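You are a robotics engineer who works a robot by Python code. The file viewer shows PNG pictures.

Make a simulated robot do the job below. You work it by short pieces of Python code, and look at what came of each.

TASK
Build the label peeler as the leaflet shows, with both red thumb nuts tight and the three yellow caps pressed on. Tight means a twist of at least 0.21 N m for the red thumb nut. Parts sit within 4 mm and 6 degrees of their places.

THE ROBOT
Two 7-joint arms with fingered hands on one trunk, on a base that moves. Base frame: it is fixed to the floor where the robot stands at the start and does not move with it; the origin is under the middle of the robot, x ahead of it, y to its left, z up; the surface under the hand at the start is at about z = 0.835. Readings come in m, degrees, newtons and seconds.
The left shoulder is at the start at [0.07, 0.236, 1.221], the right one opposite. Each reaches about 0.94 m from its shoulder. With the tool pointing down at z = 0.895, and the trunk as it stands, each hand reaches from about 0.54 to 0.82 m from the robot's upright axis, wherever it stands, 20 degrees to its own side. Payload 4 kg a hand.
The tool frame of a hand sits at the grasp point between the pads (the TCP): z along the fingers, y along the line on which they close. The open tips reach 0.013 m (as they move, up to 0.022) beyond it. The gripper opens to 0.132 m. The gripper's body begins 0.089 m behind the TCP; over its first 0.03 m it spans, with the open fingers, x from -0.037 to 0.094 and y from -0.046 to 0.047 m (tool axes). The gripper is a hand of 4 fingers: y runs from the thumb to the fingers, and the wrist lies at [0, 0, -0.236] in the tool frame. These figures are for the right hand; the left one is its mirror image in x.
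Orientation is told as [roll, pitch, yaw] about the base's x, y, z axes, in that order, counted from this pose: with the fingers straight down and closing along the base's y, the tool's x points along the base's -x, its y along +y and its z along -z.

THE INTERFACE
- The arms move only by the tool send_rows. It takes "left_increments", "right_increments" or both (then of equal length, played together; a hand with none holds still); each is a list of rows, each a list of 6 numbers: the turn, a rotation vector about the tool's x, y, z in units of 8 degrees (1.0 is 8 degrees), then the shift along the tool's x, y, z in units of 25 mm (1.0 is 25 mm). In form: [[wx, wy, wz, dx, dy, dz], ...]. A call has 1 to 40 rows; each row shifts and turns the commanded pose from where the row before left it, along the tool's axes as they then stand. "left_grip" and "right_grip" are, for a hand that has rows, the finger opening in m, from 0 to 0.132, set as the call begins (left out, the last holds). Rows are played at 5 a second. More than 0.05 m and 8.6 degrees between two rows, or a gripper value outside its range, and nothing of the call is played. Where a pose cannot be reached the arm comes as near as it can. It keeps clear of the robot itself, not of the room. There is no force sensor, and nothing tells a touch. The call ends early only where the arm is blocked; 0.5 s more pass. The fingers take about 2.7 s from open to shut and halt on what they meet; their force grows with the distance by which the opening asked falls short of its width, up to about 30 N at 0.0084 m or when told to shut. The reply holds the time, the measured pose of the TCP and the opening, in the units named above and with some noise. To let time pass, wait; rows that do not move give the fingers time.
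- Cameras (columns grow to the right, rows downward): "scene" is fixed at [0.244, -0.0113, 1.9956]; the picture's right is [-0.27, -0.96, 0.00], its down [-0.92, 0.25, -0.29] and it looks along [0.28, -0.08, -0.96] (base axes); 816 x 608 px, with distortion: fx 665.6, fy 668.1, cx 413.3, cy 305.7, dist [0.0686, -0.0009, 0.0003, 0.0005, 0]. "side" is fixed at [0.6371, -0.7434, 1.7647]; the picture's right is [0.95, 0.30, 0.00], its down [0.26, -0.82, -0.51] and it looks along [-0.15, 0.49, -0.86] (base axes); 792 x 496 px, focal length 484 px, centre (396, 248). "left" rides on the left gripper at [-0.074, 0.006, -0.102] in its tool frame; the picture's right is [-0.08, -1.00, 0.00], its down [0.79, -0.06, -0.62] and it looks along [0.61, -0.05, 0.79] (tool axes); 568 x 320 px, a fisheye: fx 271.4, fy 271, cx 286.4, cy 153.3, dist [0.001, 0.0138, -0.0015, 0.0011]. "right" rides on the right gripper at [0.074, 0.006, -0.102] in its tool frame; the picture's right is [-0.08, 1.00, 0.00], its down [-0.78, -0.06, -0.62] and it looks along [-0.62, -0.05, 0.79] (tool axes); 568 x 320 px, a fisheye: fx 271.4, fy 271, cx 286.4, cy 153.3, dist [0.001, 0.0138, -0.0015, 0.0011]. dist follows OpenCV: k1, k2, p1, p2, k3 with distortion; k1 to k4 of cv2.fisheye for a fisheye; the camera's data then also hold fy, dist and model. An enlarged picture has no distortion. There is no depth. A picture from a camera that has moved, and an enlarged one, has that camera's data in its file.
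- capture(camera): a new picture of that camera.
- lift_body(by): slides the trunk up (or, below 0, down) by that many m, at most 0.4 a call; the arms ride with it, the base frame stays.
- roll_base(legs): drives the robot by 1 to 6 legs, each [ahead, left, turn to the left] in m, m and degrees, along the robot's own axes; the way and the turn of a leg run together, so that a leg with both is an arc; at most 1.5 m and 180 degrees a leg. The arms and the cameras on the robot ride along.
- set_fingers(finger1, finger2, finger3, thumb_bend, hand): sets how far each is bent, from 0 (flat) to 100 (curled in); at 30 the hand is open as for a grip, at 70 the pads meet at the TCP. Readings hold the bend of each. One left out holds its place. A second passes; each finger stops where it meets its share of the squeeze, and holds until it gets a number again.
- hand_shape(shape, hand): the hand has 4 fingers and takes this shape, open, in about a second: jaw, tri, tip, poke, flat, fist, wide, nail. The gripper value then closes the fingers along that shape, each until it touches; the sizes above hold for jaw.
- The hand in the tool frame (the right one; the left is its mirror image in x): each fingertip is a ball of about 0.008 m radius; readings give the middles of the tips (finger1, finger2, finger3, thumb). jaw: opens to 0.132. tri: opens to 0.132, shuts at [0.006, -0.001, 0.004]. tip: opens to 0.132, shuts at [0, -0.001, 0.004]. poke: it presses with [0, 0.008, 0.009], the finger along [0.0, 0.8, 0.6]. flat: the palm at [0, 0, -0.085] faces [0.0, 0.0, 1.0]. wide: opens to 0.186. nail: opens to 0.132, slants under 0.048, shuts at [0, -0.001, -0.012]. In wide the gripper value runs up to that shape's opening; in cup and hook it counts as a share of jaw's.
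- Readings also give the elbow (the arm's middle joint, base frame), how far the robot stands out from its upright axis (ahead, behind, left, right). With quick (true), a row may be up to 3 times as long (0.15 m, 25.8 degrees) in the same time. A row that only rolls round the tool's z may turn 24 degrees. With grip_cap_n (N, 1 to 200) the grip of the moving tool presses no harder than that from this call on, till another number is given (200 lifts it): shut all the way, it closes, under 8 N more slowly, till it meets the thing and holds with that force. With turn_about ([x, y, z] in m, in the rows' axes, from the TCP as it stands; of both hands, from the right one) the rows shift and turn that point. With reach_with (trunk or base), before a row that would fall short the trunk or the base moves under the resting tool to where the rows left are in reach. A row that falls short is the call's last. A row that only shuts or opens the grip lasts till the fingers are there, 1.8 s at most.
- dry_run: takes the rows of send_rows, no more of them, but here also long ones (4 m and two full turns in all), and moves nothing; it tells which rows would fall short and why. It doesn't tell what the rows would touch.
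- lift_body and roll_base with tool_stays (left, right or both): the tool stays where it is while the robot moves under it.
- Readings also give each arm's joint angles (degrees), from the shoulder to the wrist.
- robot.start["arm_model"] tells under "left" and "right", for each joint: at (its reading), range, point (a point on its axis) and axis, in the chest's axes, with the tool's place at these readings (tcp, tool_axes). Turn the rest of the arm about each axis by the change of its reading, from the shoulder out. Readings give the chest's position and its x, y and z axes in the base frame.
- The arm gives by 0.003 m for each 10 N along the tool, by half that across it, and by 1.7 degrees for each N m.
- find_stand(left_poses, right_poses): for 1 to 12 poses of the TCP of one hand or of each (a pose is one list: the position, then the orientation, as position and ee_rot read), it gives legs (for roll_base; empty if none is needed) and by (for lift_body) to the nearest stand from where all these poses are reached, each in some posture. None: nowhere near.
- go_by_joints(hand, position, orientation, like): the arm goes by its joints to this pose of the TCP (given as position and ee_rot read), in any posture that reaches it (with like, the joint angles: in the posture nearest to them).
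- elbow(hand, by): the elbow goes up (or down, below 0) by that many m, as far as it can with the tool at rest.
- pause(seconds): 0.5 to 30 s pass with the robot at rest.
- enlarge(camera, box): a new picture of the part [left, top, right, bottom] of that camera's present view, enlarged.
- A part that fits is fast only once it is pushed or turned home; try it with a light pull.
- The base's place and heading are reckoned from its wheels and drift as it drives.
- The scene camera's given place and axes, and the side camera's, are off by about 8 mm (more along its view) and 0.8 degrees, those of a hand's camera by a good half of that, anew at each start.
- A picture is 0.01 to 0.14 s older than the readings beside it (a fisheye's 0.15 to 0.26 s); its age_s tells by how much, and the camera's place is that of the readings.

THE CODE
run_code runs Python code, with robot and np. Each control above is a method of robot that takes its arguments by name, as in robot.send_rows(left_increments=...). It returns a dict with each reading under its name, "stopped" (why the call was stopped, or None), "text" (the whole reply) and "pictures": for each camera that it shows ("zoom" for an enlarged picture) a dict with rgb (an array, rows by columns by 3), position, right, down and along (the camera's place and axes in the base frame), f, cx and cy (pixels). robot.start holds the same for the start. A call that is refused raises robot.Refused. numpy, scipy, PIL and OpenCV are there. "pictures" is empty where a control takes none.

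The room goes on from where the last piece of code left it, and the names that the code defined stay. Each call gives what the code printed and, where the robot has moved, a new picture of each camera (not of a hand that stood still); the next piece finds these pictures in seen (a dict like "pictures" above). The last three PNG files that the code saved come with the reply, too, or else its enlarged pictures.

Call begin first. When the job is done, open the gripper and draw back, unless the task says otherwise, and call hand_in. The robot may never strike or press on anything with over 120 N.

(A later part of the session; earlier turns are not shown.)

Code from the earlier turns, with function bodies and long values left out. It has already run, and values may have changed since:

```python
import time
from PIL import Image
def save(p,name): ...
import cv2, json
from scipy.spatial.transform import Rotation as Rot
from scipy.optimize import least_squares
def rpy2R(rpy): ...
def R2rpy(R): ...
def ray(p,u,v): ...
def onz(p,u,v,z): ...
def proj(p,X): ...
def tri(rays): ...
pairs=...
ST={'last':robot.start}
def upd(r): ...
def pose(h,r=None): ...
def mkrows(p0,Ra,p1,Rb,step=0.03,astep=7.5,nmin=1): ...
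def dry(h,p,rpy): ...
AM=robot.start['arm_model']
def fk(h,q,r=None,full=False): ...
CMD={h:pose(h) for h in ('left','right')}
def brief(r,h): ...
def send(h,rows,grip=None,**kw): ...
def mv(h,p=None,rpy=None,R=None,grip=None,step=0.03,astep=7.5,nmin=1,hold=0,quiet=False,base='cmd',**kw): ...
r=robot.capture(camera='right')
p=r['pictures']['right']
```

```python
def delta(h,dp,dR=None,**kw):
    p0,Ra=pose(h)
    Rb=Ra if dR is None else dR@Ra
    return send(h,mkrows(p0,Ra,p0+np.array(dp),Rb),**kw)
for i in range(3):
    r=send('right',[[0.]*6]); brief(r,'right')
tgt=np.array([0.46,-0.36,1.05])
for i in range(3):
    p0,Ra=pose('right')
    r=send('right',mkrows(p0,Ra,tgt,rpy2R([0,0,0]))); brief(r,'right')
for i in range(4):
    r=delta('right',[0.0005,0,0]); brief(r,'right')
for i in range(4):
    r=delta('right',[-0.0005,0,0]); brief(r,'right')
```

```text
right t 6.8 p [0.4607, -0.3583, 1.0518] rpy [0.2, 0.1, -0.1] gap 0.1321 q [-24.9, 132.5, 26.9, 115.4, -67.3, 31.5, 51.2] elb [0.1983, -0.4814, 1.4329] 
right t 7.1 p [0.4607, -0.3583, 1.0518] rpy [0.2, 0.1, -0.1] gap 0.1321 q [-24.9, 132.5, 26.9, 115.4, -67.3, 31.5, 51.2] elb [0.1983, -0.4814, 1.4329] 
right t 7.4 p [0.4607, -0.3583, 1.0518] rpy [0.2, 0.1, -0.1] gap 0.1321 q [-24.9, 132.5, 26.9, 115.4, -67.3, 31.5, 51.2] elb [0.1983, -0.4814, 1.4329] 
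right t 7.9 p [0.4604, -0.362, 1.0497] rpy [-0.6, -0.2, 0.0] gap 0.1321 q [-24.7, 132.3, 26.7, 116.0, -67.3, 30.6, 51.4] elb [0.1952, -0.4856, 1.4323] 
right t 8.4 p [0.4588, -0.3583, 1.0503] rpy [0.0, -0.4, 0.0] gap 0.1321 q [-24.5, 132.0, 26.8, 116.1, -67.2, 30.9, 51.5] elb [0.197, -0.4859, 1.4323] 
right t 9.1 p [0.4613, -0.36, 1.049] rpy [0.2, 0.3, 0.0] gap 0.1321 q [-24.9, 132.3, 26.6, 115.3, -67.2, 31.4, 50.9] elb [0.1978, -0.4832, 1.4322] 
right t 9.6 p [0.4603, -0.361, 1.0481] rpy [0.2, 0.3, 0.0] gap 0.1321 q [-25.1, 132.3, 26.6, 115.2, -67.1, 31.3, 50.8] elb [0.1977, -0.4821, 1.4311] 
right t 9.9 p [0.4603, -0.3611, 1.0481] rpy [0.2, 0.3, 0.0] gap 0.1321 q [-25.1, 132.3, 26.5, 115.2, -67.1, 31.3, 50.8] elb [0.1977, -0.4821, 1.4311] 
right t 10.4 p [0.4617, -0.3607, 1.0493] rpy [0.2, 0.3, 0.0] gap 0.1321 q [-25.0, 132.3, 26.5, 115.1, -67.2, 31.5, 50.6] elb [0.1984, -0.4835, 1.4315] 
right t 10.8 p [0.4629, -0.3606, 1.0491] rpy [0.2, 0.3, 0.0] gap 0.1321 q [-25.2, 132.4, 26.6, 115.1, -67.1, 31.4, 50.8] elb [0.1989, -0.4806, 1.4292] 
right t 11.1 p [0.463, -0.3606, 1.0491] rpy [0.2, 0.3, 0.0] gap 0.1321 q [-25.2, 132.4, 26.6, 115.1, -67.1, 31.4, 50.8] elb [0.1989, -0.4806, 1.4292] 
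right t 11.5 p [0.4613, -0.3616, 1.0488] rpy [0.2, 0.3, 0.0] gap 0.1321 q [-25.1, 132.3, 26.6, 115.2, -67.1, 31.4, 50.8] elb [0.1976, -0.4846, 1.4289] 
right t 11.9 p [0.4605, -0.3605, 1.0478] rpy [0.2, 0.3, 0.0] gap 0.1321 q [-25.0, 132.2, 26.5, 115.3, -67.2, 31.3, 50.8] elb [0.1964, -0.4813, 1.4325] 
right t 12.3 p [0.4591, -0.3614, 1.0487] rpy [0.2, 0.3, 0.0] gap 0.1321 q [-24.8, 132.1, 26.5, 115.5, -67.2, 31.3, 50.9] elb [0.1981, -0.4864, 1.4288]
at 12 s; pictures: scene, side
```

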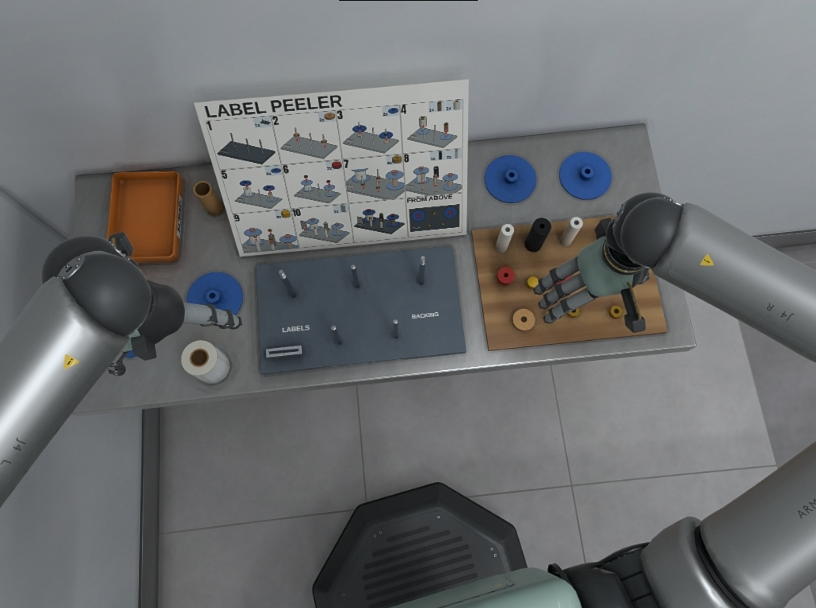

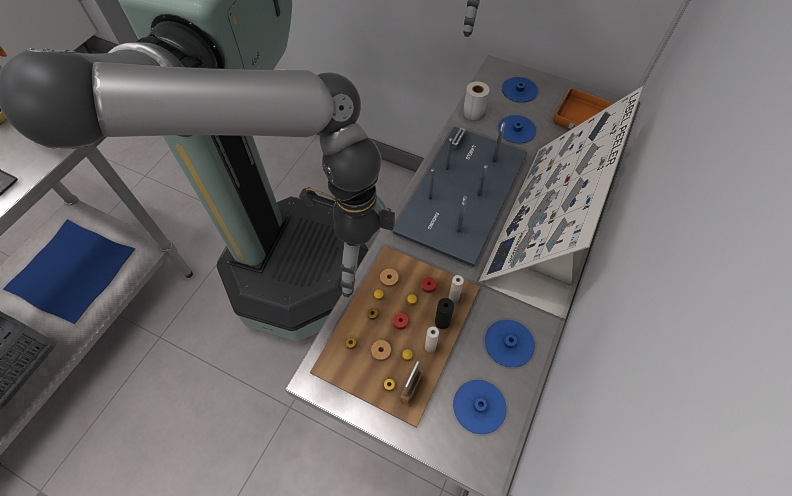

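```python
from scipy import ndimage as ndi
def cam(pos,Rc,like=None):
    d={} if like is None else {k:like[k] for k in like if k not in('position','right','down','along')}
    d.update(position=np.array(pos),right=Rc[:,0],down=Rc[:,1],along=Rc[:,2]); return d
def camR(p):
    M=np.stack([p['right'],p['down'],p['along']],1).astype(float)
    U,_,Vt=np.linalg.svd(M); return U@Vt
INTR={c:{k:v for k,v in robot.start['pictures'][c].items() if k in('f','fy','cx','cy','dist','model')} for c in('scene','side','left','right')}
SIZE={'scene':(816,608),'side':(792,496),'left':(568,320),'right':(568,320)}
def fullcam(c,pos,Rc): return cam(pos,Rc,INTR[c])
def zoom_at(c,pos,Rc,X,half=None,minhalf=None):
    """enlarge round world point X; returns picture with the given camera pose"""
    fc=fullcam(c,pos,Rc); u,v=proj(fc,X); W,H=SIZE[c]
    if (np.array(X)-pos)@Rc[:,2]<0.02 or not(3<u<W-3 and 3<v<H-3): return None
    dist=np.linalg.norm(np.array(X)-pos)
    hw=max(W/12,(half or 0)*fc['f']/dist)
    hh=hw*H/W if c in('scene','side') else hw
    if c in('scene','side') and half: 
        hh=max(hh,half*fc['f']/dist); hw=hh*W/H
    b=[max(0,u-hw),max(0,v-hh),min(W,u+hw),min(H,v+hh)]
    z=robot.enlarge(camera=c,box=[int(round(x)) for x in b])['pictures']['zoom']
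    out=cam(pos,Rc,z); out['raw']=(np.array(z['position']),camR(z)); return out
def ortho(p,c,half,res,ax=None):
    n=int(half/res); g=np.arange(-n,n+1)*res
    ax=np.eye(3) if ax is None else ax
    A,B=np.meshgrid(g,g)   # col: axis0, row: axis1
    X=np.array(c)+A.reshape(-1,1)*ax[:,0]+B.reshape(-1,1)*ax[:,1]
    uv=proj(p,X).astype(np.float32)
    im=cv2.remap(np.asarray(p['rgb']).astype(np.float32),uv[:,0].reshape(A.shape),uv[:,1].reshape(A.shape),cv2.INTER_CUBIC,borderMode=cv2.BORDER_REPLICATE)
    return im,n
def fitcirc(p,c,r,search=0.004,dr=0.001,pol=0,res=None,ax=None,arc=None,fixr=False,sig=None):
    """horizontal circle near c; pol=+1: darker inside, -1: brighter inside, 0: any colour edge"""
    c=np.array(c,float); dist=np.linalg.norm(c-p['position']); pix=dist/p['f']
    res=res or max(pix*0.7,r/90)
    half=r+dr+search+12*res
    im,n=ortho(p,c,half,res,ax)
    L=np.log(np.clip(im,0,255)+12)
    s=sig or max(1.2,pix/res)
    gx=np.stack([ndi.gaussian_filter(L[...,k],s,order=(0,1)) for k in range(3)],-1)
    gy=np.stack([ndi.gaussian_filter(L[...,k],s,order=(1,0)) for k in range(3)],-1)
    th=np.linspace(0,2*np.pi,72,endpoint=False) if arc is None else np.radians(np.linspace(arc[0],arc[1],60))
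    def resp(gx_,gy_,t):
        g=gx_*np.cos(t)+gy_*np.sin(t)
        return np.linalg.norm(g,axis=-1)/1.732 if pol==0 else np.maximum(pol*g.mean(-1),0)
    m=int(search/res); best=(-1,)
    maps=[np.sqrt(resp(gx,gy,t)) for t in th[::2]]
    for rr in np.arange((r-dr)/res,(r+dr)/res+1e-6,1.0) if not fixr else [r/res]:
        acc=np.zeros((2*m+1,2*m+1))
        for t,M in zip(th[::2],maps):
            ox=int(round(rr*np.cos(t)));oy=int(round(rr*np.sin(t)))
            acc+=M[n+oy-m:n+oy+m+1,n+ox-m:n+ox+m+1]
        k=np.unravel_index(acc.argmax(),acc.shape)
        if acc[k]>best[0]: best=(acc[k],k[1]-m+n,k[0]-m+n,rr)
    x=np.array(best[1:],float)
    for w in(3.5,2.5):
        o=np.arange(-w,w+.01,0.25)
        px=x[0]+(x[2]+o[None])*np.cos(th)[:,None];py=x[1]+(x[2]+o[None])*np.sin(th)[:,None]
        GX=np.stack([ndi.map_coordinates(gx[...,k],[py,px],order=3) for k in range(3)],-1)
        GY=np.stack([ndi.map_coordinates(gy[...,k],[py,px],order=3) for k in range(3)],-1)
        Rr=resp(GX,GY,th[:,None,None]); k=Rr.argmax(1); ok=(k>0)&(k<len(o)-1); st=Rr.max(1)
        ok&=st>0.2*np.median(st)
        if ok.sum()<10: return None
        ex=px[np.arange(len(th)),k][ok];ey=py[np.arange(len(th)),k][ok]
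        if fixr:
            so=least_squares(lambda y:np.hypot(ex-y[0],ey-y[1])-x[2],x[:2],loss='cauchy',f_scale=0.5); x[:2]=so.x
        else:
            so=least_squares(lambda y:np.hypot(ex-y[0],ey-y[1])-y[2],x,loss='cauchy',f_scale=0.5); x=so.x
    A=np.eye(3) if ax is None else ax
    C=c+(x[0]-n)*res*A[:,0]+(x[1]-n)*res*A[:,1]
    v=np.clip(im*1.3,0,255).astype(np.uint8); k=200/v.shape[0]; v=cv2.resize(v,(200,200),interpolation=cv2.INTER_CUBIC)
    for t in th[::3]: cv2.circle(v,(int((x[0]+.5+x[2]*np.cos(t))*k),int((x[1]+.5+x[2]*np.sin(t))*k)),1,(0,255,0),-1)
    v=np.ascontiguousarray(v.transpose(1,0,2)[::-1,::-1])  # up = +x, left = +y
    d=camR(p).T@(C-p['position'])
    return dict(c=C,r=x[2]*res,inl=float((np.abs(so.fun)<1).sum()/len(th)),rms=float(np.median(np.abs(so.fun))*res),vis=v,d=d/np.linalg.norm(d),dist=np.linalg.norm(d),st=float(np.median(st)*s))
def sheet(items,name='sheet.png',cols=6):
    rows=(len(items)+cols-1)//cols; im=np.zeros((rows*200,min(cols,len(items))*200,3),np.uint8)
    for i,(t,v) in enumerate(items):
        v=v.copy(); cv2.putText(v,t,(2,12),cv2.FONT_HERSHEY_SIMPLEX,0.42,(255,255,0),1)
        im[i//cols*200:i//cols*200+200,i%cols*200:i%cols*200+200]=v
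    Image.fromarray(im).save(name)
p=robot.capture(camera='right')['pictures']['right']
zt=0.838
px={'corkA':(344.5,54,.008,.0055),'corkB':(214.5,90,.008,.0055),'redA':(349,119.5,.014,.004),'redB':(271,100,.014,.004),'sp1':(266,53,.008,.0045),'sp2':(202,43,.008,.0045),'sp3':(178,118,.008,.0045),
'whA':(347,190,.075,.0045),'blk':(298.5,190,.075,.0045),'whB':(248,185,.075,.0045),'dR1':(300,211,.012,.0055),'dR2':(218,201.5,.012,.0055)}
F={};items=[]
for k,(u,v,h,r) in px.items():
    X=onz(p,u,v,zt+h); z=zoom_at('right',p['position'],camR(p),X)
    f=fitcirc(z,X,r,search=0.004,dr=0.0015,pol=1)
    F[k]=dict(c=f['c'],r=f['r'],pol=1); items.append((k,f['vis'])); print(k,f['c'],round(f['r'],5),f['inl'],round(f['rms'],5))
sheet(items)
```

```text
corkA [ 0.4839 -0.2911  0.846 ] 0.00558 1.0 0.0
corkB [ 0.5171 -0.453   0.846 ] 0.00553 1.0 0.0
redA [ 0.5709 -0.2846  0.852 ] 0.0043 1.0 0.0
redB [ 0.5367 -0.3829  0.852 ] 0.0043 1.0 0.0
sp1 [ 0.4763 -0.3833  0.846 ] 0.00456 1.0 0.0
sp2 [ 0.4544 -0.4573  0.846 ] 0.00457 1.0 0.0
sp3 [ 0.5543 -0.515   0.846 ] 0.0045 1.0 2e-05
whA [ 0.6381 -0.2939  0.913 ] 0.0027 0.1527777777777778 0.00015
blk [ 0.6303 -0.3563  0.913 ] 0.00472 1.0 0.0
whB [ 0.6199 -0.419   0.913 ] 0.0047 1.0 3e-05
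dR1 [ 0.7397 -0.3615  0.85  ] 0.00679 0.3888888888888889 0.00012
dR2 [ 0.709  -0.4989  0.85  ] 0.00485 0.2777777777777778 0.00014
at 12 s; pictures: sheet.png
```

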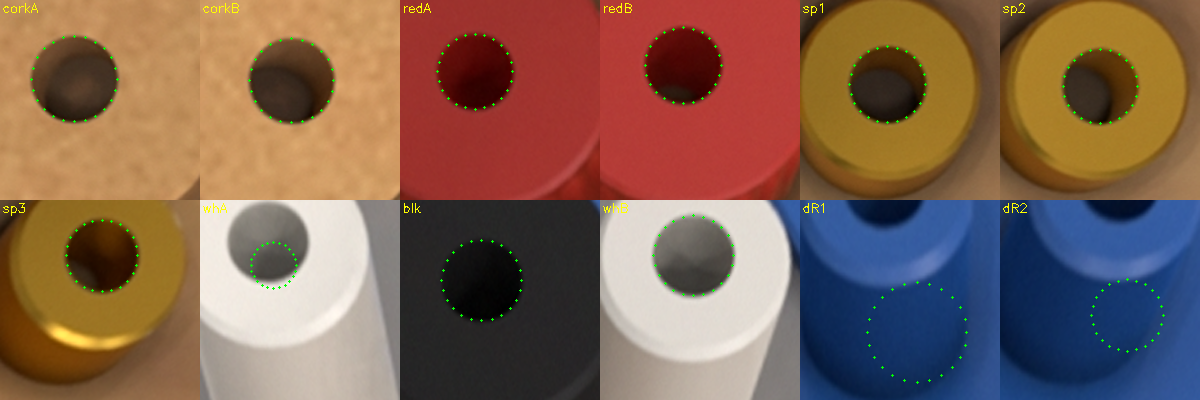

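```python
MOUNT={}
for h in('left','right'):
    p=robot.start['pictures'][h]; P,R=pose(h,robot.start)
    MOUNT[h]=(np.array([0.074 if h=='right' else -0.074,0.006,-0.102]),R.T@camR(p))
    print(h,R.T@(p['position']-P),MOUNT[h][1].T)
FIX={c:(np.array(robot.start['pictures'][c]['position']),camR(robot.start['pictures'][c])) for c in('scene','side')}
def handcam(h,PR=None):
    P,R=PR or CMD[h]; t,M=MOUNT[h]; return P+R@t,R@M
def campose(c): return FIX[c] if c in FIX else handcam(c)
def look(c,k,search=0.004,dr=0.0006,f=None,pr=None,**kw):
    f=f or F[k]; pos,Rc=pr or campose(c)
    z=zoom_at(c,pos,Rc,f['c'],half=(f['r']+search)*1.5)
    if z is None: return None
    return fitcirc(z,f['c'],f['r'],search=search,dr=dr,pol=f.get('pol',1),**kw)
VIEWS=[]
def survey(c,names,search=0.005,minl=0.8,items=None,dr=0.0006):
    obs={}
    for k in names:
        f=look(c,k,search,dr)
        if f is None: continue
        good=f['inl']>=minl and abs(f['r']-F[k]['r'])<dr+0.0002
        if good: obs[k]=f
        if items is not None: items.append((f"{len(VIEWS)}{k} {'ok' if good else 'X'}",f['vis']))
    v=dict(cam=c,obs=obs)
    if c in CMD: v.update(cmd=CMD[c],meas=pose(c),q=ST['last'][c+'_joint angles'])
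    VIEWS.append(v); return v
F['whA']['c']=np.array([0.6425,-0.2925,0.913]);F['whA']['r']=0.0046
for k,(u,v) in {'dR1':(300.5,213),'dR2':(217.5,204)}.items():
    F[k]['c']=F[k]['c']+[0.016,-0.001 if k=='dR1' else -0.004,0];F[k]['r']=0.0055
CMD['right']=(np.array([0.4602,-0.3608,1.0486]),rpy2R([0,0.1,0]))
tray=list(F)
items=[]
v=survey('right',tray,0.006,items=items)
for k,f in v['obs'].items(): F[k]['c']=f['c'];print(k,f['c'],f['r'])
print(dry('right',[0.53,-0.36,1.03],[0,15,0]))
mv('right',[0.53,-0.36,1.03],[0,15,0])
v=survey('right',tray,0.008,items=items)
for k,f in v['obs'].items(): print(k,f['c']-F[k]['c'],f['r'])
sheet(items)
```

```text
left [-0.074   0.0063 -0.1018] [[-0.0756 -0.9971  0.0024]
 [ 0.7852 -0.061  -0.6162]
 [ 0.6146 -0.0447  0.7876]]
right [ 0.0743  0.0057 -0.1012] [[-0.0754  0.9972  0.0026]
 [-0.7846 -0.0577 -0.6173]
 [-0.6154 -0.0485  0.7868]]
corkA [ 0.4853 -0.2919  0.846 ] 0.005593623592198552
corkB [ 0.5196 -0.4545  0.846 ] 0.0055803000982855575
redA [ 0.5728 -0.285   0.852 ] 0.004313397638694023
redB [ 0.539  -0.3838  0.852 ] 0.004340496077637555
sp1 [ 0.478  -0.3844  0.846 ] 0.00458721231478765
sp2 [ 0.4562 -0.459   0.846 ] 0.004595263842594278
sp3 [ 0.5572 -0.5172  0.846 ] 0.00453849501530051
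whA [ 0.6435 -0.2931  0.913 ] 0.004762214736915633
blk [ 0.6334 -0.3565  0.913 ] 0.004788101177111848
whB [ 0.6232 -0.4199  0.913 ] 0.0047513618522747976
dR2 [ 0.7322 -0.4999  0.85  ] 0.005397693768615239
every row is in reach
right fingertips at the last pose, as now bent (base frame): [[0.507, -0.285, 1.031], [0.529, -0.285, 1.025], [0.551, -0.285, 1.019], [0.53, -0.434, 1.026]]
right t 13.5 p [0.5274, -0.3619, 1.0299] rpy [0.4, 14.8, 0.4] gap 0.1321 q [-50.8, 146.0, 38.2, 81.3, -83.3, 43.9, 29.3] elb [0.3204, -0.4137, 1.3905] 
corkA [-0.0023 -0.0001  0.    ] 0.0056416713092157685
corkB [-0.003 -0.002  0.   ] 0.005657924307663408
redA [-0.0014 -0.0006  0.    ] 0.004394187975175658
redB [-0.0022 -0.0013  0.    ] 0.004407908591000222
sp1 [-0.0033 -0.0009  0.    ] 0.004583489223226652
sp2 [-0.004  -0.0018  0.    ] 0.004656671433273101
sp3 [-0.0032 -0.0031  0.    ] 0.004629509469510592
whA [-0.0051 -0.0006  0.    ] 0.004866156255000563
blk [-0.0054 -0.0012  0.    ] 0.004872089651235213
whB [-0.0056 -0.002   0.    ] 0.004876606875592511
dR1 [0.0082 0.0029 0.    ] 0.00551926239304689
dR2 [-0.0003 -0.0035  0.    ] 0.005514471079646736
at 14 s; pictures: scene, right, side, sheet.png
```

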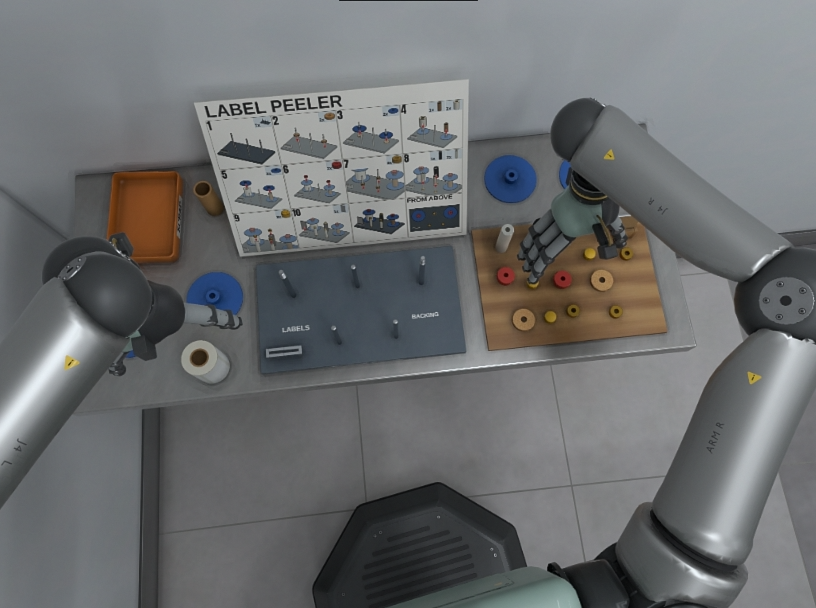

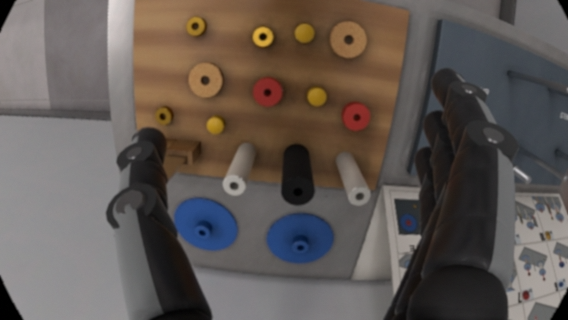

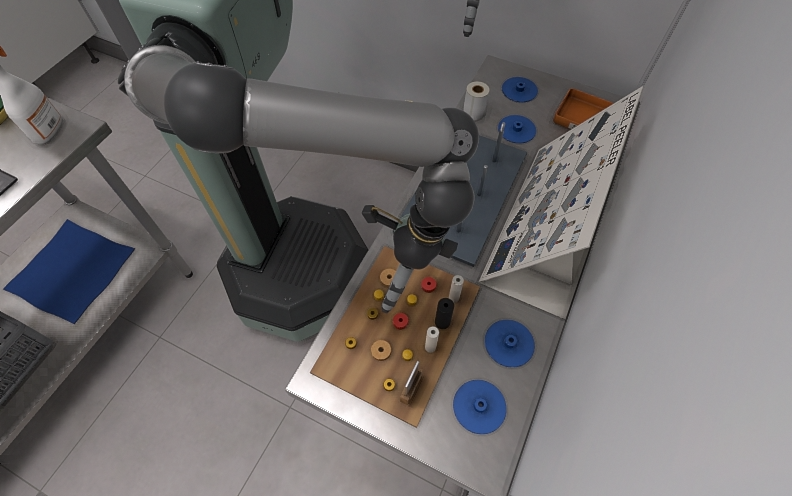

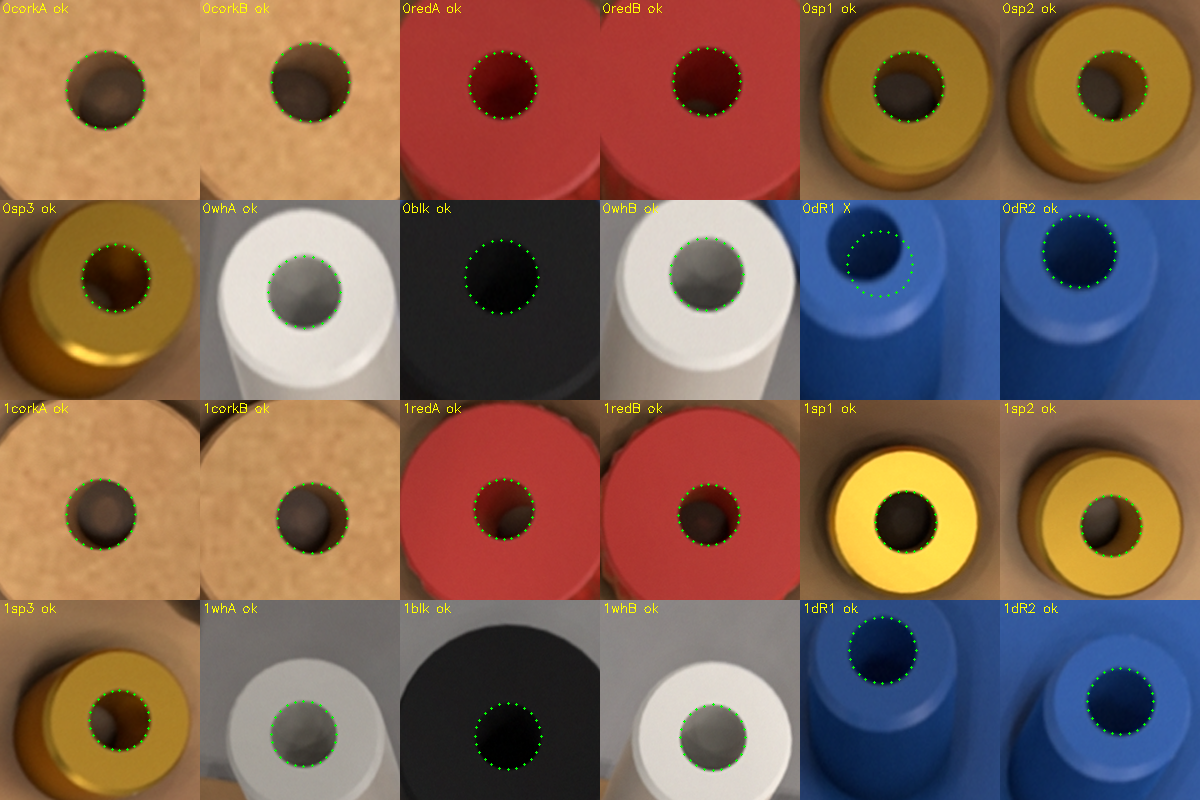

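```python
F['dR1']['c']=F['dR1']['c']+[0.008,0.002,0]
for k in('whA','whB','blk'): F[k]['c']=onz({**fullcam('right',*handcam('right'))},*proj(fullcam('right',*handcam('right')),VIEWS[1]['obs'][k]['c']),0.918)
items=[]
for p,rpy in [([0.55,-0.44,1.04],[0,0,45]),([0.58,-0.50,1.04],[0,0,85]),([0.50,-0.42,1.10],[0,0,20]),([0.52,-0.28,1.04],[0,0,-45]),([0.56,-0.24,1.05],[0,0,-85]),([0.52,-0.36,1.0],[0,0,-10])]:
    t=dry('right',p,rpy)
    if not t.startswith('every'): print(p,rpy,t); continue
    mv('right',p,rpy); v=survey('right',tray,0.009,items=items)
    print(len(v['obs']),{k:np.round((f['c']-F[k]['c'])[:2]*1000,1).tolist() for k,f in v['obs'].items()})
```

```text
right t 15.5 p [0.5486, -0.44, 1.039] rpy [0.4, 0.0, 45.2] gap 0.1321 q [-39.1, 136.0, 27.8, 87.9, -69.7, 34.9, -14.4] elb [0.2557, -0.4683, 1.4034] 
10 {'corkA': [-3.2, -0.5], 'corkB': [-3.8, -0.7], 'redA': [-2.9, -0.9], 'redB': [-3.3, -1.0], 'sp1': [-4.0, -0.0], 'whA': [-2.5, 3.1], 'blk': [-2.3, 3.7], 'whB': [-2.3, 4.2], 'dR1': [-2.1, 0.8], 'dR2': [-2.5, -2.5]}
right t 17.8 p [0.5806, -0.5008, 1.041] rpy [0.2, -0.3, 85.4] gap 0.1321 q [-43.3, 141.6, 18.2, 72.6, -63.6, 44.4, -63.4] elb [0.2836, -0.4443, 1.4007] 
12 {'corkA': [-5.3, -1.8], 'corkB': [-7.0, -0.8], 'redA': [-5.4, -3.0], 'redB': [-6.0, -2.0], 'sp1': [-6.9, -0.2], 'sp2': [-7.3, 0.3], 'sp3': [-8.0, -0.0], 'whA': [-7.5, 2.4], 'blk': [-7.5, 4.0], 'whB': [-7.6, 5.3], 'dR1': [-5.9, -2.1], 'dR2': [-6.5, -3.8]}
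right t 20.2 p [0.5012, -0.4185, 1.0997] rpy [0.3, 0.5, 20.2] gap 0.1321 q [-25.5, 136.2, 24.4, 97.9, -73.8, 39.1, 13.7] elb [0.2093, -0.4693, 1.4431] 
11 {'corkA': [-0.9, -1.2], 'corkB': [-1.5, -0.3], 'redA': [-0.9, -1.1], 'redB': [-1.2, -0.9], 'sp1': [-1.2, -0.4], 'sp3': [-1.9, 0.4], 'whA': [-0.7, 0.3], 'blk': [-0.5, 1.5], 'whB': [-0.5, 2.7], 'dR1': [-0.4, 1.6], 'dR2': [-1.3, -1.3]}
right t 23.0 p [0.5209, -0.2808, 1.0413] rpy [0.1, 0.6, -44.5] gap 0.1321 q [-42.1, 140.8, 44.1, 105.4, -69.1, 31.2, 101.8] elb [0.276, -0.44, 1.4145] 
12 {'corkA': [2.0, -3.7], 'corkB': [0.6, -4.5], 'redA': [2.0, -4.1], 'redB': [1.2, -3.9], 'sp1': [0.9, -4.2], 'sp2': [0.4, -4.1], 'sp3': [0.1, -5.8], 'whA': [2.5, -7.3], 'blk': [2.6, -6.8], 'whB': [2.6, -6.4], 'dR1': [3.1, -2.3], 'dR2': [2.4, -6.2]}
right t 24.6 p [0.5592, -0.2395, 1.0474] rpy [-0.4, 0.1, -84.8] gap 0.1321 q [-51.6, 146.5, 55.3, 94.9, -76.3, 30.5, 140.1] elb [0.315, -0.4087, 1.3971] 
7 {'corkA': [5.0, -0.4], 'corkB': [-3.3, -3.2], 'redA': [5.9, -4.8], 'redB': [0.7, -3.4], 'sp1': [-0.3, -1.0], 'sp2': [-4.1, 0.1], 'sp3': [-7.0, -6.3]}
right t 27.2 p [0.5198, -0.3582, 1.0011] rpy [0.3, 0.5, -9.5] gap 0.1321 q [-41.0, 134.8, 33.6, 103.5, -65.4, 27.7, 57.3] elb [0.2604, -0.4727, 1.3967] 
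11 {'corkB': [0.0, -3.0], 'redA': [1.0, -2.6], 'redB': [0.6, -2.6], 'sp1': [0.1, -2.3], 'sp2': [-0.3, -2.6], 'sp3': [0.0, -4.0], 'whA': [3.8, -2.1], 'blk': [4.1, -1.9], 'whB': [4.0, -2.1], 'dR1': [2.6, -0.6], 'dR2': [2.1, -4.7]}
at 27 s; pictures: scene, right, side, 157_zoom.png, 158_zoom.png, 159_zoom.png
```

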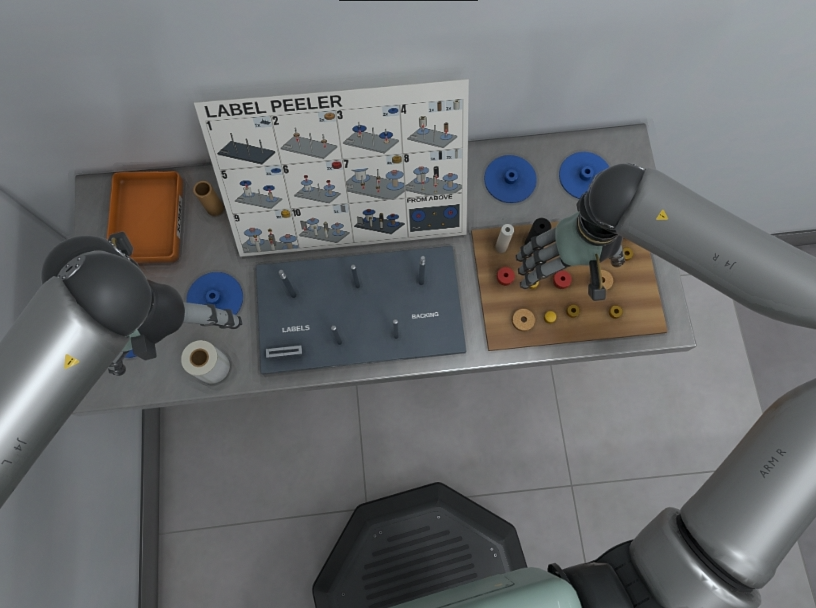

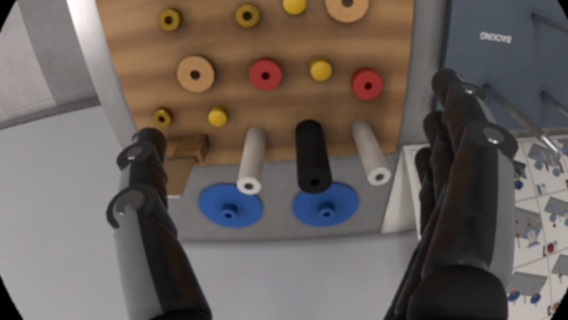

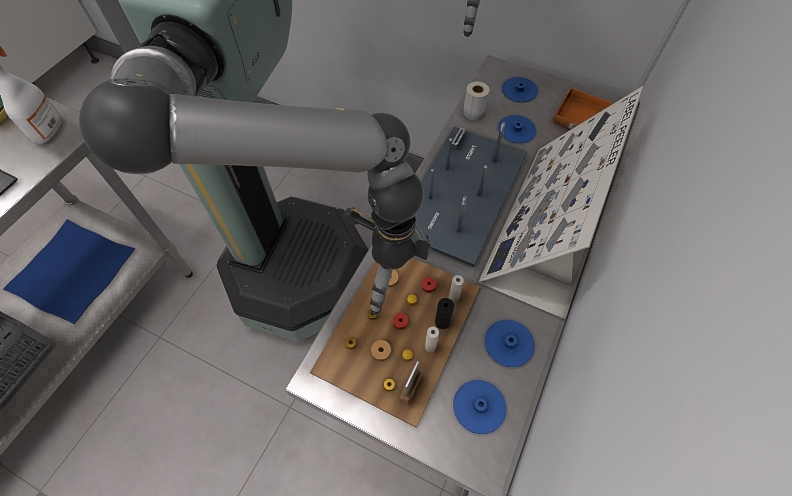

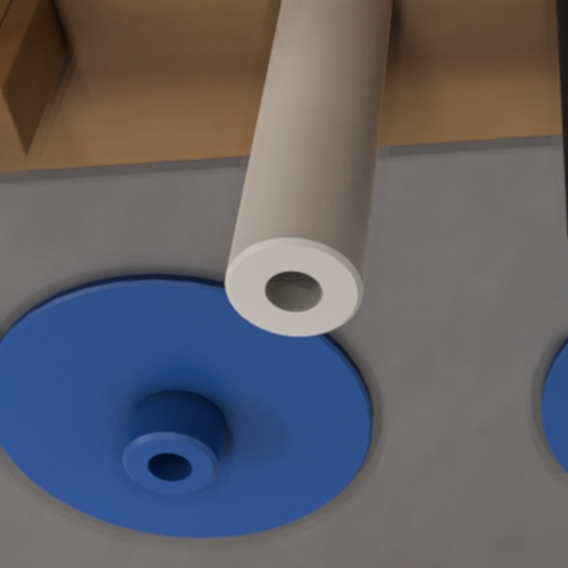

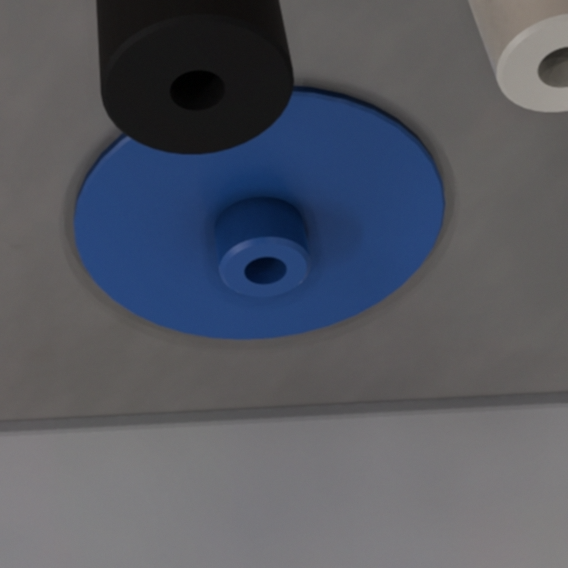

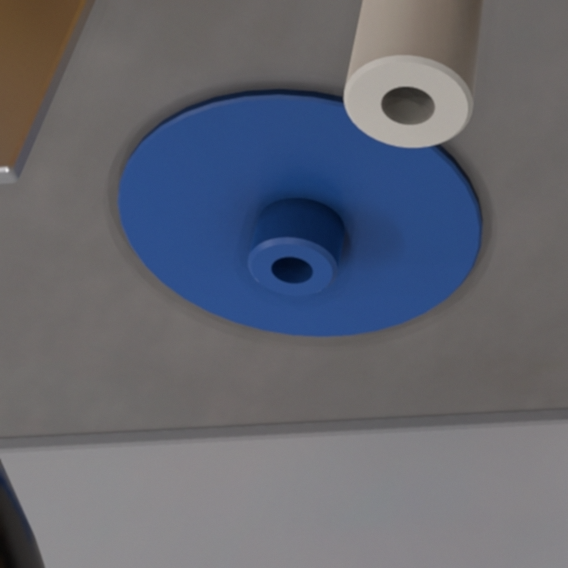

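```python
def ex(v): return Rot.from_rotvec(v).as_matrix()
def lg(R): return Rot.from_matrix(R).as_rotvec()
MOUNT0={h:(MOUNT[h][0].copy(),MOUNT[h][1].copy()) for h in MOUNT}
FIX0={c:(FIX[c][0].copy(),FIX[c][1].copy()) for c in FIX}
def bundle(views,scmd=(0.001,0.3),verbose=True,extra=None):
    names=sorted({k for v in views for k in v['obs']})
    hv=[i for i,v in enumerate(views) if v['cam'] in CMD]
    ep=sorted({(views[i]['cam'],views[i].get('ep',0)) for i in hv})
    nf=len(names); o1=3*nf; o2=o1+24; o3=o2+6*len(ep)
    x0=np.zeros(o3+6*len(hv)); x0[:o1]=np.concatenate([F[k]['c'] for k in names])
    cams=['left','right','scene','side']; C0=np.array([0.55,-0.1,1.0])
    def unpack(x):
        P={k:x[3*i:3*i+3] for i,k in enumerate(names)}
        M={}
        for j,c in enumerate(cams):
            t,R=(MOUNT0 if c in CMD else FIX0)[c]; y=x[o1+6*j:o1+6*j+6]; M[c]=(t+y[:3],R@ex(y[3:]))
        H={}
        for j,i in enumerate(hv):
            y=x[o3+6*j:o3+6*j+6]; p,R=views[i]['cmd']; H[i]=(p+y[:3],ex(y[3:])@R)
        O={e:x[o2+6*j:o2+6*j+6] for j,e in enumerate(ep)}
        return P,M,H,O
    def res(x,det=False):
        P,M,H,O=unpack(x); out=[];D=[]
        for j,c in enumerate(cams):
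            y=x[o1+6*j:o1+6*j+6]; s=(0.005,0.5) if c in CMD else (0.012,0.9)
            out+=[y[:3]/s[0],np.degrees(y[3:])/s[1]]
        for e in ep: out+=[O[e][:3]/0.01,np.degrees(O[e][3:])/1]
        for k in names: out.append((P[k]-F[k]['c'])/0.05)
        for i,v in enumerate(views):
            c=v['cam']
            if c in CMD:
                p,R=H[i]; pos=p+R@M[c][0]; Rc=R@M[c][1]
                o=O[(c,v.get('ep',0))]; Ro=ex(o[3:]); pc=C0+Ro@(v['cmd'][0]-C0)+o[:3]; Rcm=Ro@v['cmd'][1]
                a=p-v['meas'][0];b=np.degrees(lg(R@v['meas'][1].T));a2=p-pc;b2=np.degrees(lg(R@Rcm.T))
                out+=[a/0.0008,b/0.25,a2/scmd[0],b2/scmd[1]]
            else: pos,Rc=M[c]; a=b=a2=b2=np.zeros(3)
            e={}
            for k,f in v['obs'].items():
                d=Rc.T@(P[k]-pos); n=np.linalg.norm(d); r_=np.cross(d/n,f['d'])
                out.append(r_/((0.0004 if c in CMD else 0.00012)*f.get('w',1))); e[k]=np.linalg.norm(r_)*n*1000
            D.append((i,c,a*1000,b,a2*1000,b2,e))
        if extra: out+=extra(P)
        return D if det else np.concatenate(out)
    so=least_squares(res,x0,loss='soft_l1',f_scale=2,x_scale=0.001,max_nfev=40)
    if verbose:
        for i,c,a,b,a2,b2,e in res(so.x,True):
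            print(i,c,'-meas',np.round(a,1),np.round(b,2),'-cmd',np.round(a2,1),np.round(b2,2),'ray mm med %.2f max %.2f %s'%(np.median(list(e.values())),max(e.values()),max(e,key=e.get)) if e else '')
        for j,c in enumerate(cams): y=so.x[o1+6*j:o1+6*j+6]; print(c,np.round(y[:3]*1000,1),np.round(np.degrees(y[3:]),2))
    return unpack(so.x)+(C0,)
def tiny(): Image.fromarray(np.zeros((8,8,3),np.uint8)).save('t.png')
t=time.time();P,M,H,O,C0=bundle(VIEWS);print(time.time()-t)
for k in P: print(k,P[k])
print(O)
```

```text
0 right -meas [ 1.4  0.2 -0.1] [ 0.01 -0.08 -0.03] -cmd [ 0.8  0.  -0.3] [ 0.01 -0.17 -0.29] ray mm med 0.03 max 0.07 whA
1 right -meas [ 1.1  1.2 -1. ] [ 0.17  0.19 -0.08] -cmd [-0.9 -0.7 -1.1] [ 0.36 -0.29 -0.05] ray mm med 0.04 max 0.07 redB
2 right -meas [ 0.4 -0.2  0.4] [-0.09 -0.03 -0.08] -cmd [-0.8 -0.2 -0.2] [-0.01 -0.03 -0.14] ray mm med 0.03 max 0.06 dR1
3 right -meas [ 0.8 -0.5 -0.2] [-0.08 -0.02 -0.09] -cmd [ 1.3 -1.5  1.5] [ 0.04 -0.13  0.05] ray mm med 0.03 max 0.10 corkA
4 right -meas [-1.3  0.   0.3] [-0.11 -0.08 -0.13] -cmd [-0.1  1.9  0.1] [-0.2   0.21 -0.2 ] ray mm med 0.06 max 0.11 redA
5 right -meas [-0.2  1.5 -0.2] [-0.04 -0.01 -0.13] -cmd [1.6 0.8 0.8] [0.25 0.06 0.1 ] ray mm med 0.04 max 0.10 redB
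6 right -meas [-1.5 -1.8  0.7] [-0.03  0.21  2.59] -cmd [-1.2 -1.3 -2.2] [-0.17  0.33  2.52] ray mm med 0.06 max 0.12 sp2
7 right -meas [-0.9 -0.5  0. ] [ 0.13 -0.09 -0.23] -cmd [-0.3  1.3  1.1] [0.31 0.07 0.01] ray mm med 0.04 max 0.09 dR2
left [0. 0. 0.] [-0. -0. -0.]
right [-5.7 -2.5 -2.6] [-0.01 -0.33  0.17]
scene [ 0. -0.  0.] [ 0.  0. -0.]
side [-0. -0. -0.] [-0. -0. -0.]
12.448564767837524
blk [ 0.6199 -0.3609  0.9338]
corkA [ 0.4878 -0.2977  0.8594]
corkB [ 0.5196 -0.4545  0.8598]
dR1 [ 0.7586 -0.3626  0.8606]
dR2 [ 0.7268 -0.5007  0.8608]
redA [ 0.5726 -0.2914  0.8645]
redB [ 0.5392 -0.3867  0.8646]
sp1 [ 0.4798 -0.3867  0.8607]
sp2 [ 0.4584 -0.4582  0.8608]
sp3 [ 0.5549 -0.5145  0.8608]
whA [ 0.6297 -0.3025  0.9337]
whB [ 0.6101 -0.4193  0.9338]
{('right', 0): array([-0.0019,  0.0002,  0.0008,  0.0034,  0.005 ,  0.0046])}
at 27 s; pictures: none, as the robot has not moved
```

```python
for k in P: F[k]['c']=P[k]
MOUNT['right']=M['right']
OLD=VIEWS; VIEWS=[]
def wait(s=0.6): return upd(robot.pause(seconds=s))
for p,rpy in [([0.52,-0.36,1.0],[0,0,-10]),([0.46,-0.38,1.04],[0,-20,0]),([0.54,-0.33,1.03],[25,0,0]),([0.52,-0.42,1.03],[-20,0,0]),([0.58,-0.48,1.03],[0,0,80]),([0.55,-0.42,1.03],[25,0,70]),([0.52,-0.27,1.04],[0,0,-70]),([0.47,-0.25,1.04],[0,-20,-60]),([0.50,-0.36,1.04],[0,15,0])]:
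    t=dry('right',p,rpy)
    if not t.startswith('every'): print(p,rpy,t); continue
    mv('right',p,rpy,quiet=True); brief(wait(),'right'); v=survey('right',tray,0.005)
    print(len(v['obs']),{k:np.round((f['c']-F[k]['c'])[:2]*1000,1).tolist() for k,f in v['obs'].items()})
P,M,H,O,C0=bundle(VIEWS)
for k in P: print(k,P[k])
print(O);tiny()
```

```text
right t 28.0 p [0.5197, -0.3582, 1.001] rpy [0.3, 0.5, -9.6] gap 0.1321 q [-41.1, 134.8, 33.7, 103.5, -65.4, 27.7, 57.4] elb [0.2582, -0.4697, 1.3974] 
11 {'corkB': [1.4, -2.1], 'redA': [1.4, -2.8], 'redB': [1.5, -2.3], 'sp1': [1.6, -2.0], 'sp2': [1.6, -1.7], 'sp3': [1.5, -2.7], 'whA': [0.8, -2.3], 'blk': [1.0, -2.1], 'whB': [1.2, -2.1], 'dR1': [2.8, -3.2], 'dR2': [3.0, -3.9]}
right t 30.2 p [0.4579, -0.3794, 1.0391] rpy [0.3, -19.7, 0.0] gap 0.1321 q [-14.3, 109.2, 27.0, 130.7, -72.9, 6.4, 51.5] elb [0.1286, -0.5582, 1.3392] 
9 {'corkB': [1.6, -2.0], 'redA': [2.0, -0.9], 'redB': [1.8, -1.5], 'sp3': [2.2, -2.6], 'whA': [3.1, -0.5], 'blk': [3.2, -1.1], 'whB': [3.3, -1.8], 'dR1': [4.7, -1.4], 'dR2': [4.8, -2.8]}
right t 32.3 p [0.5381, -0.3295, 1.0286] rpy [25.2, 0.3, 0.2] gap 0.1321 q [-41.3, 126.9, 33.4, 94.9, -54.9, 45.9, 42.5] elb [0.2344, -0.5008, 1.3714] 
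9 {'corkB': [3.5, -2.2], 'redA': [3.6, -2.0], 'redB': [3.6, -2.0], 'sp1': [3.5, -1.9], 'sp2': [3.4, -2.0], 'sp3': [3.7, -2.6], 'whA': [3.7, -1.6], 'blk': [3.8, -1.7], 'dR1': [5.6, -2.2]}
right t 35.1 p [0.5213, -0.4184, 1.0321] rpy [-19.7, 0.3, 0.2] gap 0.1321 q [-38.4, 144.7, 28.4, 103.3, -73.2, 20.8, 47.4] elb [0.271, -0.4253, 1.4303] 
8 {'corkA': [0.8, -2.0], 'corkB': [0.2, -0.7], 'redB': [0.1, -1.2], 'sp3': [-0.2, -0.7], 'blk': [-1.1, -1.4], 'whB': [-1.0, -0.9], 'dR1': [-0.2, -2.1], 'dR2': [-0.1, -1.7]}
right t 38.5 p [0.5798, -0.4804, 1.0291] rpy [0.5, -0.3, 80.0] gap 0.1321 q [-43.2, 141.7, 19.4, 76.5, -61.9, 42.6, -53.7] elb [0.2823, -0.4412, 1.4061] 
11 {'corkA': [1.2, -3.4], 'corkB': [0.6, -2.0], 'redA': [0.4, -3.1], 'redB': [0.5, -2.3], 'sp1': [1.0, -2.5], 'sp2': [1.0, -2.0], 'whA': [-0.3, -2.8], 'blk': [-0.2, -2.2], 'whB': [-0.2, -1.7], 'dR1': [0.4, -1.7], 'dR2': [0.6, -1.7]}
[0.55, -0.42, 1.03] [25, 0, 70] right hand would fall short: row 3, 4 (row 3: joint 2, 5 at its end (1 is at the shoulder); short by 0.015 m and 7.0 degrees; the last pose is in reach with the trunk moved by -0.05 m; with reach_with the robot looks for a place from which the rows are in reach)
right fingertips at the last pose, as now bent (base frame): [[0.477, -0.417, 1.056], [0.485, -0.395, 1.056], [0.493, -0.373, 1.056], [0.613, -0.441, 0.995]]
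right t 43.5 p [0.521, -0.2707, 1.041] rpy [-0.2, 0.1, -69.9] gap 0.1321 q [-44.7, 140.4, 48.6, 105.5, -72.1, 29.7, 128.0] elb [0.2841, -0.4393, 1.4076] 
11 {'corkA': [0.5, -0.6], 'corkB': [0.4, -0.1], 'redA': [0.3, -0.6], 'redB': [0.3, -0.4], 'sp1': [0.5, -0.2], 'sp2': [0.6, 0.0], 'sp3': [0.5, -0.2], 'whA': [0.1, -0.6], 'blk': [0.2, -0.5], 'whB': [0.1, -0.4], 'dR2': [1.0, -1.1]}
right t 45.2 p [0.4695, -0.2459, 1.039] rpy [-0.1, -19.5, -59.8] gap 0.1321 q [-46.5, 146.4, 59.1, 124.8, -82.8, 14.7, 140.9] elb [0.303, -0.4032, 1.4181] 
9 {'corkA': [-0.1, -4.0], 'corkB': [0.3, -5.9], 'redA': [0.6, -4.3], 'redB': [0.4, -5.2], 'sp1': [-0.3, -4.7], 'sp2': [-0.5, -5.3], 'whA': [1.6, -4.7], 'blk': [1.6, -5.6], 'dR1': [3.7, -6.3]}
right t 48.4 p [0.4989, -0.3586, 1.041] rpy [0.1, 15.1, 0.2] gap 0.1321 q [-42.7, 145.9, 31.0, 91.0, -76.7, 47.1, 35.8] elb [0.291, -0.4196, 1.4176] 
12 {'corkA': [2.2, -2.4], 'corkB': [2.0, -1.4], 'redA': [1.6, -2.5], 'redB': [1.8, -1.8], 'sp1': [2.2, -1.7], 'sp2': [2.2, -1.3], 'sp3': [1.8, -1.4], 'whA': [0.8, -2.2], 'blk': [1.0, -1.7], 'whB': [1.1, -1.4], 'dR1': [1.1, -2.3], 'dR2': [1.5, -1.9]}
0 right -meas [ 0.1 -0.4 -0.8] [ 0.02 -0.03 -0.16] -cmd [0.4 0.2 0.1] [0.2  0.14 0.13] ray mm med 0.03 max 0.04 sp2
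1 right -meas [ 0.4  0.2 -0.1] [-0.09 -0.05 -0.04] -cmd [-1.4 -0.1 -1.3] [-0.02 -0.03 -0.05] ray mm med 0.04 max 0.09 dR1
2 right -meas [0.3 0.2 0.9] [ 0.03  0.11 -0.07] -cmd [-1.1 -0.4 -0.6] [0.02 0.14 0.02] ray mm med 0.03 max 0.07 sp1
3 right -meas [-0.4 -0.6 -1. ] [-0.03 -0.01  0.06] -cmd [ 1.3 -0.1  1.3] [0.07 0.01 0.15] ray mm med 0.03 max 0.05 dR2
4 right -meas [0.  0.9 1. ] [-0.   -0.13  0.13] -cmd [ 0.  -0.7  0.7] [0.17 0.03 0.01] ray mm med 0.02 max 0.04 corkA
5 right -meas [-0.9  0.5 -0.5] [ 0.03  0.09 -0.06] -cmd [ 0.7 -1.2  0. ] [-0.15  0.04 -0.08] ray mm med 0.04 max 0.08 dR2
6 right -meas [ 0.1 -0.9  0.5] [-0.04 -0.   -0.03] -cmd [ 0.3  2.3 -1.2] [0.14 0.05 0.03] ray mm med 0.03 max 0.14 corkB
7 right -meas [0.3 0.2 0.1] [ 0.12  0.07 -0.03] -cmd [-0.4  0.6  1. ] [ 0.01 -0.11  0.03] ray mm med 0.03 max 0.05 corkB
left [ 0.  0. -0.] [-0. -0. -0.]
right [-2.1 -3.6 -0.8] [ 0.01 -0.23  0.13]
scene [ 0. -0.  0.] [-0.  0.  0.]
side [ 0.  0. -0.] [ 0. -0. -0.]
blk [ 0.6199 -0.3611  0.9278]
corkA [ 0.4852 -0.2971  0.8522]
corkB [ 0.518  -0.4568  0.8522]
dR1 [ 0.761  -0.3624  0.8534]
dR2 [ 0.7292 -0.5032  0.8533]
redA [ 0.5714 -0.2905  0.8574]
redB [ 0.5378 -0.3875  0.8574]
sp1 [ 0.4773 -0.3877  0.8533]
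sp2 [ 0.4557 -0.4606  0.8532]
sp3 [ 0.5541 -0.5177  0.8532]
whA [ 0.6297 -0.3016  0.9278]
whB [ 0.6102 -0.4206  0.9277]
{('right', 0): array([-0.0011,  0.0012,  0.0009,  0.0036,  0.0049,  0.002 ])}
at 48 s; pictures: scene, right, side, t.png
```

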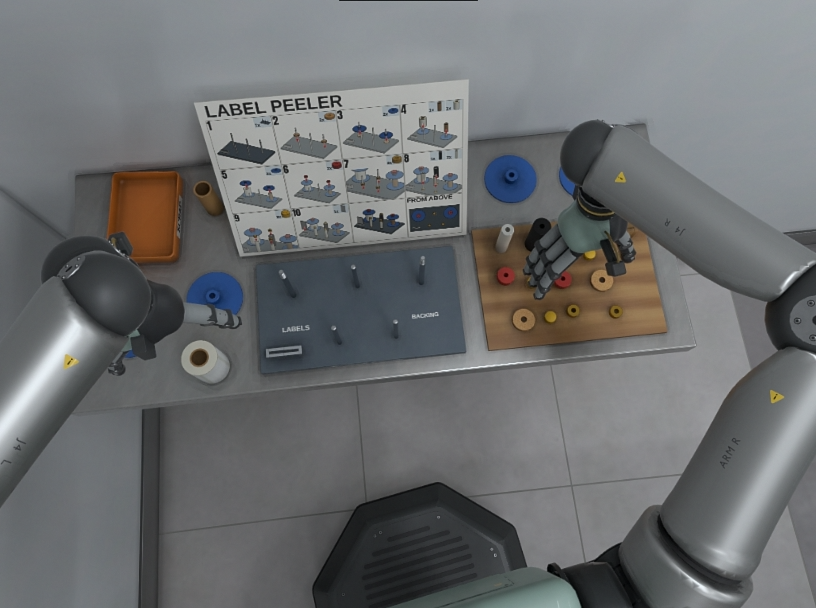

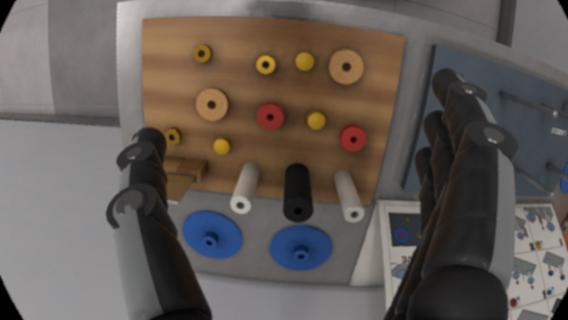

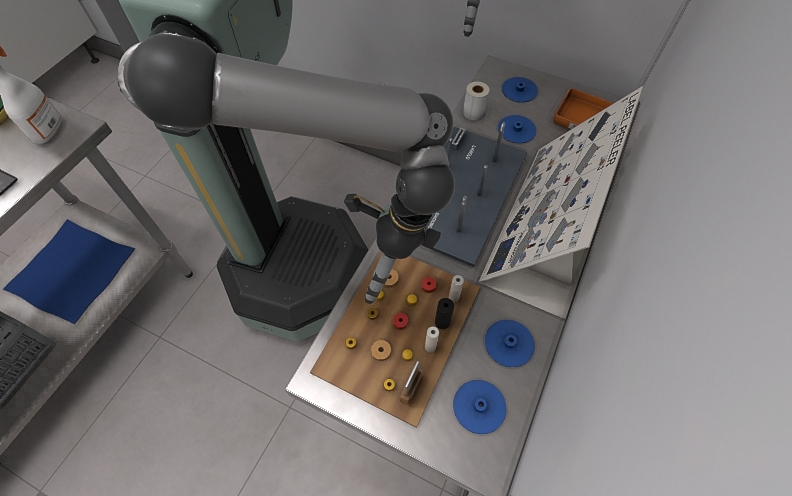

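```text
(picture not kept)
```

```python
def adopt(P,M,O=None,C0=None):
    for k in P: F[k]['c']=P[k].copy()
    for c in M: (MOUNT if c in CMD else FIX)[c]=M[c]
adopt(P,M)
def handcam(h,PR=None):
    P,R=PR or pose(h); t,M=MOUNT[h]; return P+R@t,R@M
print(dry('right',[0.50,-0.07,1.06],[0,0,0]))
mv('right',[0.50,-0.07,1.06],[0,0,0]);wait()
p=robot.enlarge(camera='right',box=[170,10,430,270])['pictures']['zoom'];save(p,'a.png')
items=[]
for c in('scene','side'):
    # first guess of the offset from two hand-picked holes
    pic=fullcam(c,*FIX[c]); i=0 if c=='scene' else 1
    ks=['corkA','corkB','redA','redB'];pk={'corkA':'corkA','corkB':'corkB','redA':'redA','redB':'redB','dR1':'discR1','dR2':'discR2','whA':'whiteA','blk':'black','whB':'whiteB'}
    def rs(y): return np.concatenate([proj(fullcam(c,FIX0[c][0],FIX0[c][1]@ex(y)),F[k]['c'])-pairs[v][i] for k,v in pk.items()])
    so=least_squares(rs,np.zeros(3)); print(c,np.degrees(so.x),np.round(so.fun,1))
    FIX[c]=(FIX0[c][0],FIX0[c][1]@ex(so.x))
    v=survey(c,tray,0.005,items=items,minl=0.7); print(len(v['obs']))
sheet(items)
```

```text
right hand would fall short: row 5, 6, 7, 8 (row 5: joint 2, 5 at its end (1 is at the shoulder); short by 0.014 m and 1.0 degrees; another posture of the arm reaches the last pose; with reach_with the robot looks for a place from which the rows are in reach)
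right fingertips at the last pose, as now bent (base frame): [[0.477, 0.003, 1.055], [0.5, 0.003, 1.055], [0.523, 0.004, 1.055], [0.501, -0.146, 1.056]]
right t 50.2 p [0.4972, -0.1871, 1.0533] rpy [0.6, 6.3, 0.2] gap 0.1321 q [-55.2, 146.5, 66.5, 102.8, -83.1, 32.9, 64.1] elb [0.3282, -0.403, 1.388] 
scene [-0.6133  0.7326  0.1315] [-0.  -0.   0.7 -0.4 -0.4  0.4 -0.3 -0.1 -0.3 -0.7  0.9 -0.8 -0.8  0.3 -0.2  0.7  0.3  0.7]
6
side [-0.1026  0.2572  0.3826] [-0.7 -0.6 -1.   0.6  0.1 -1.3 -1.1 -0.   1.3  0.1  0.8  1.7  0.4 -0.8  0.1 -0.1  0.   0.3]
12
at 51 s; pictures: scene, right, side, a.png, sheet.png
```

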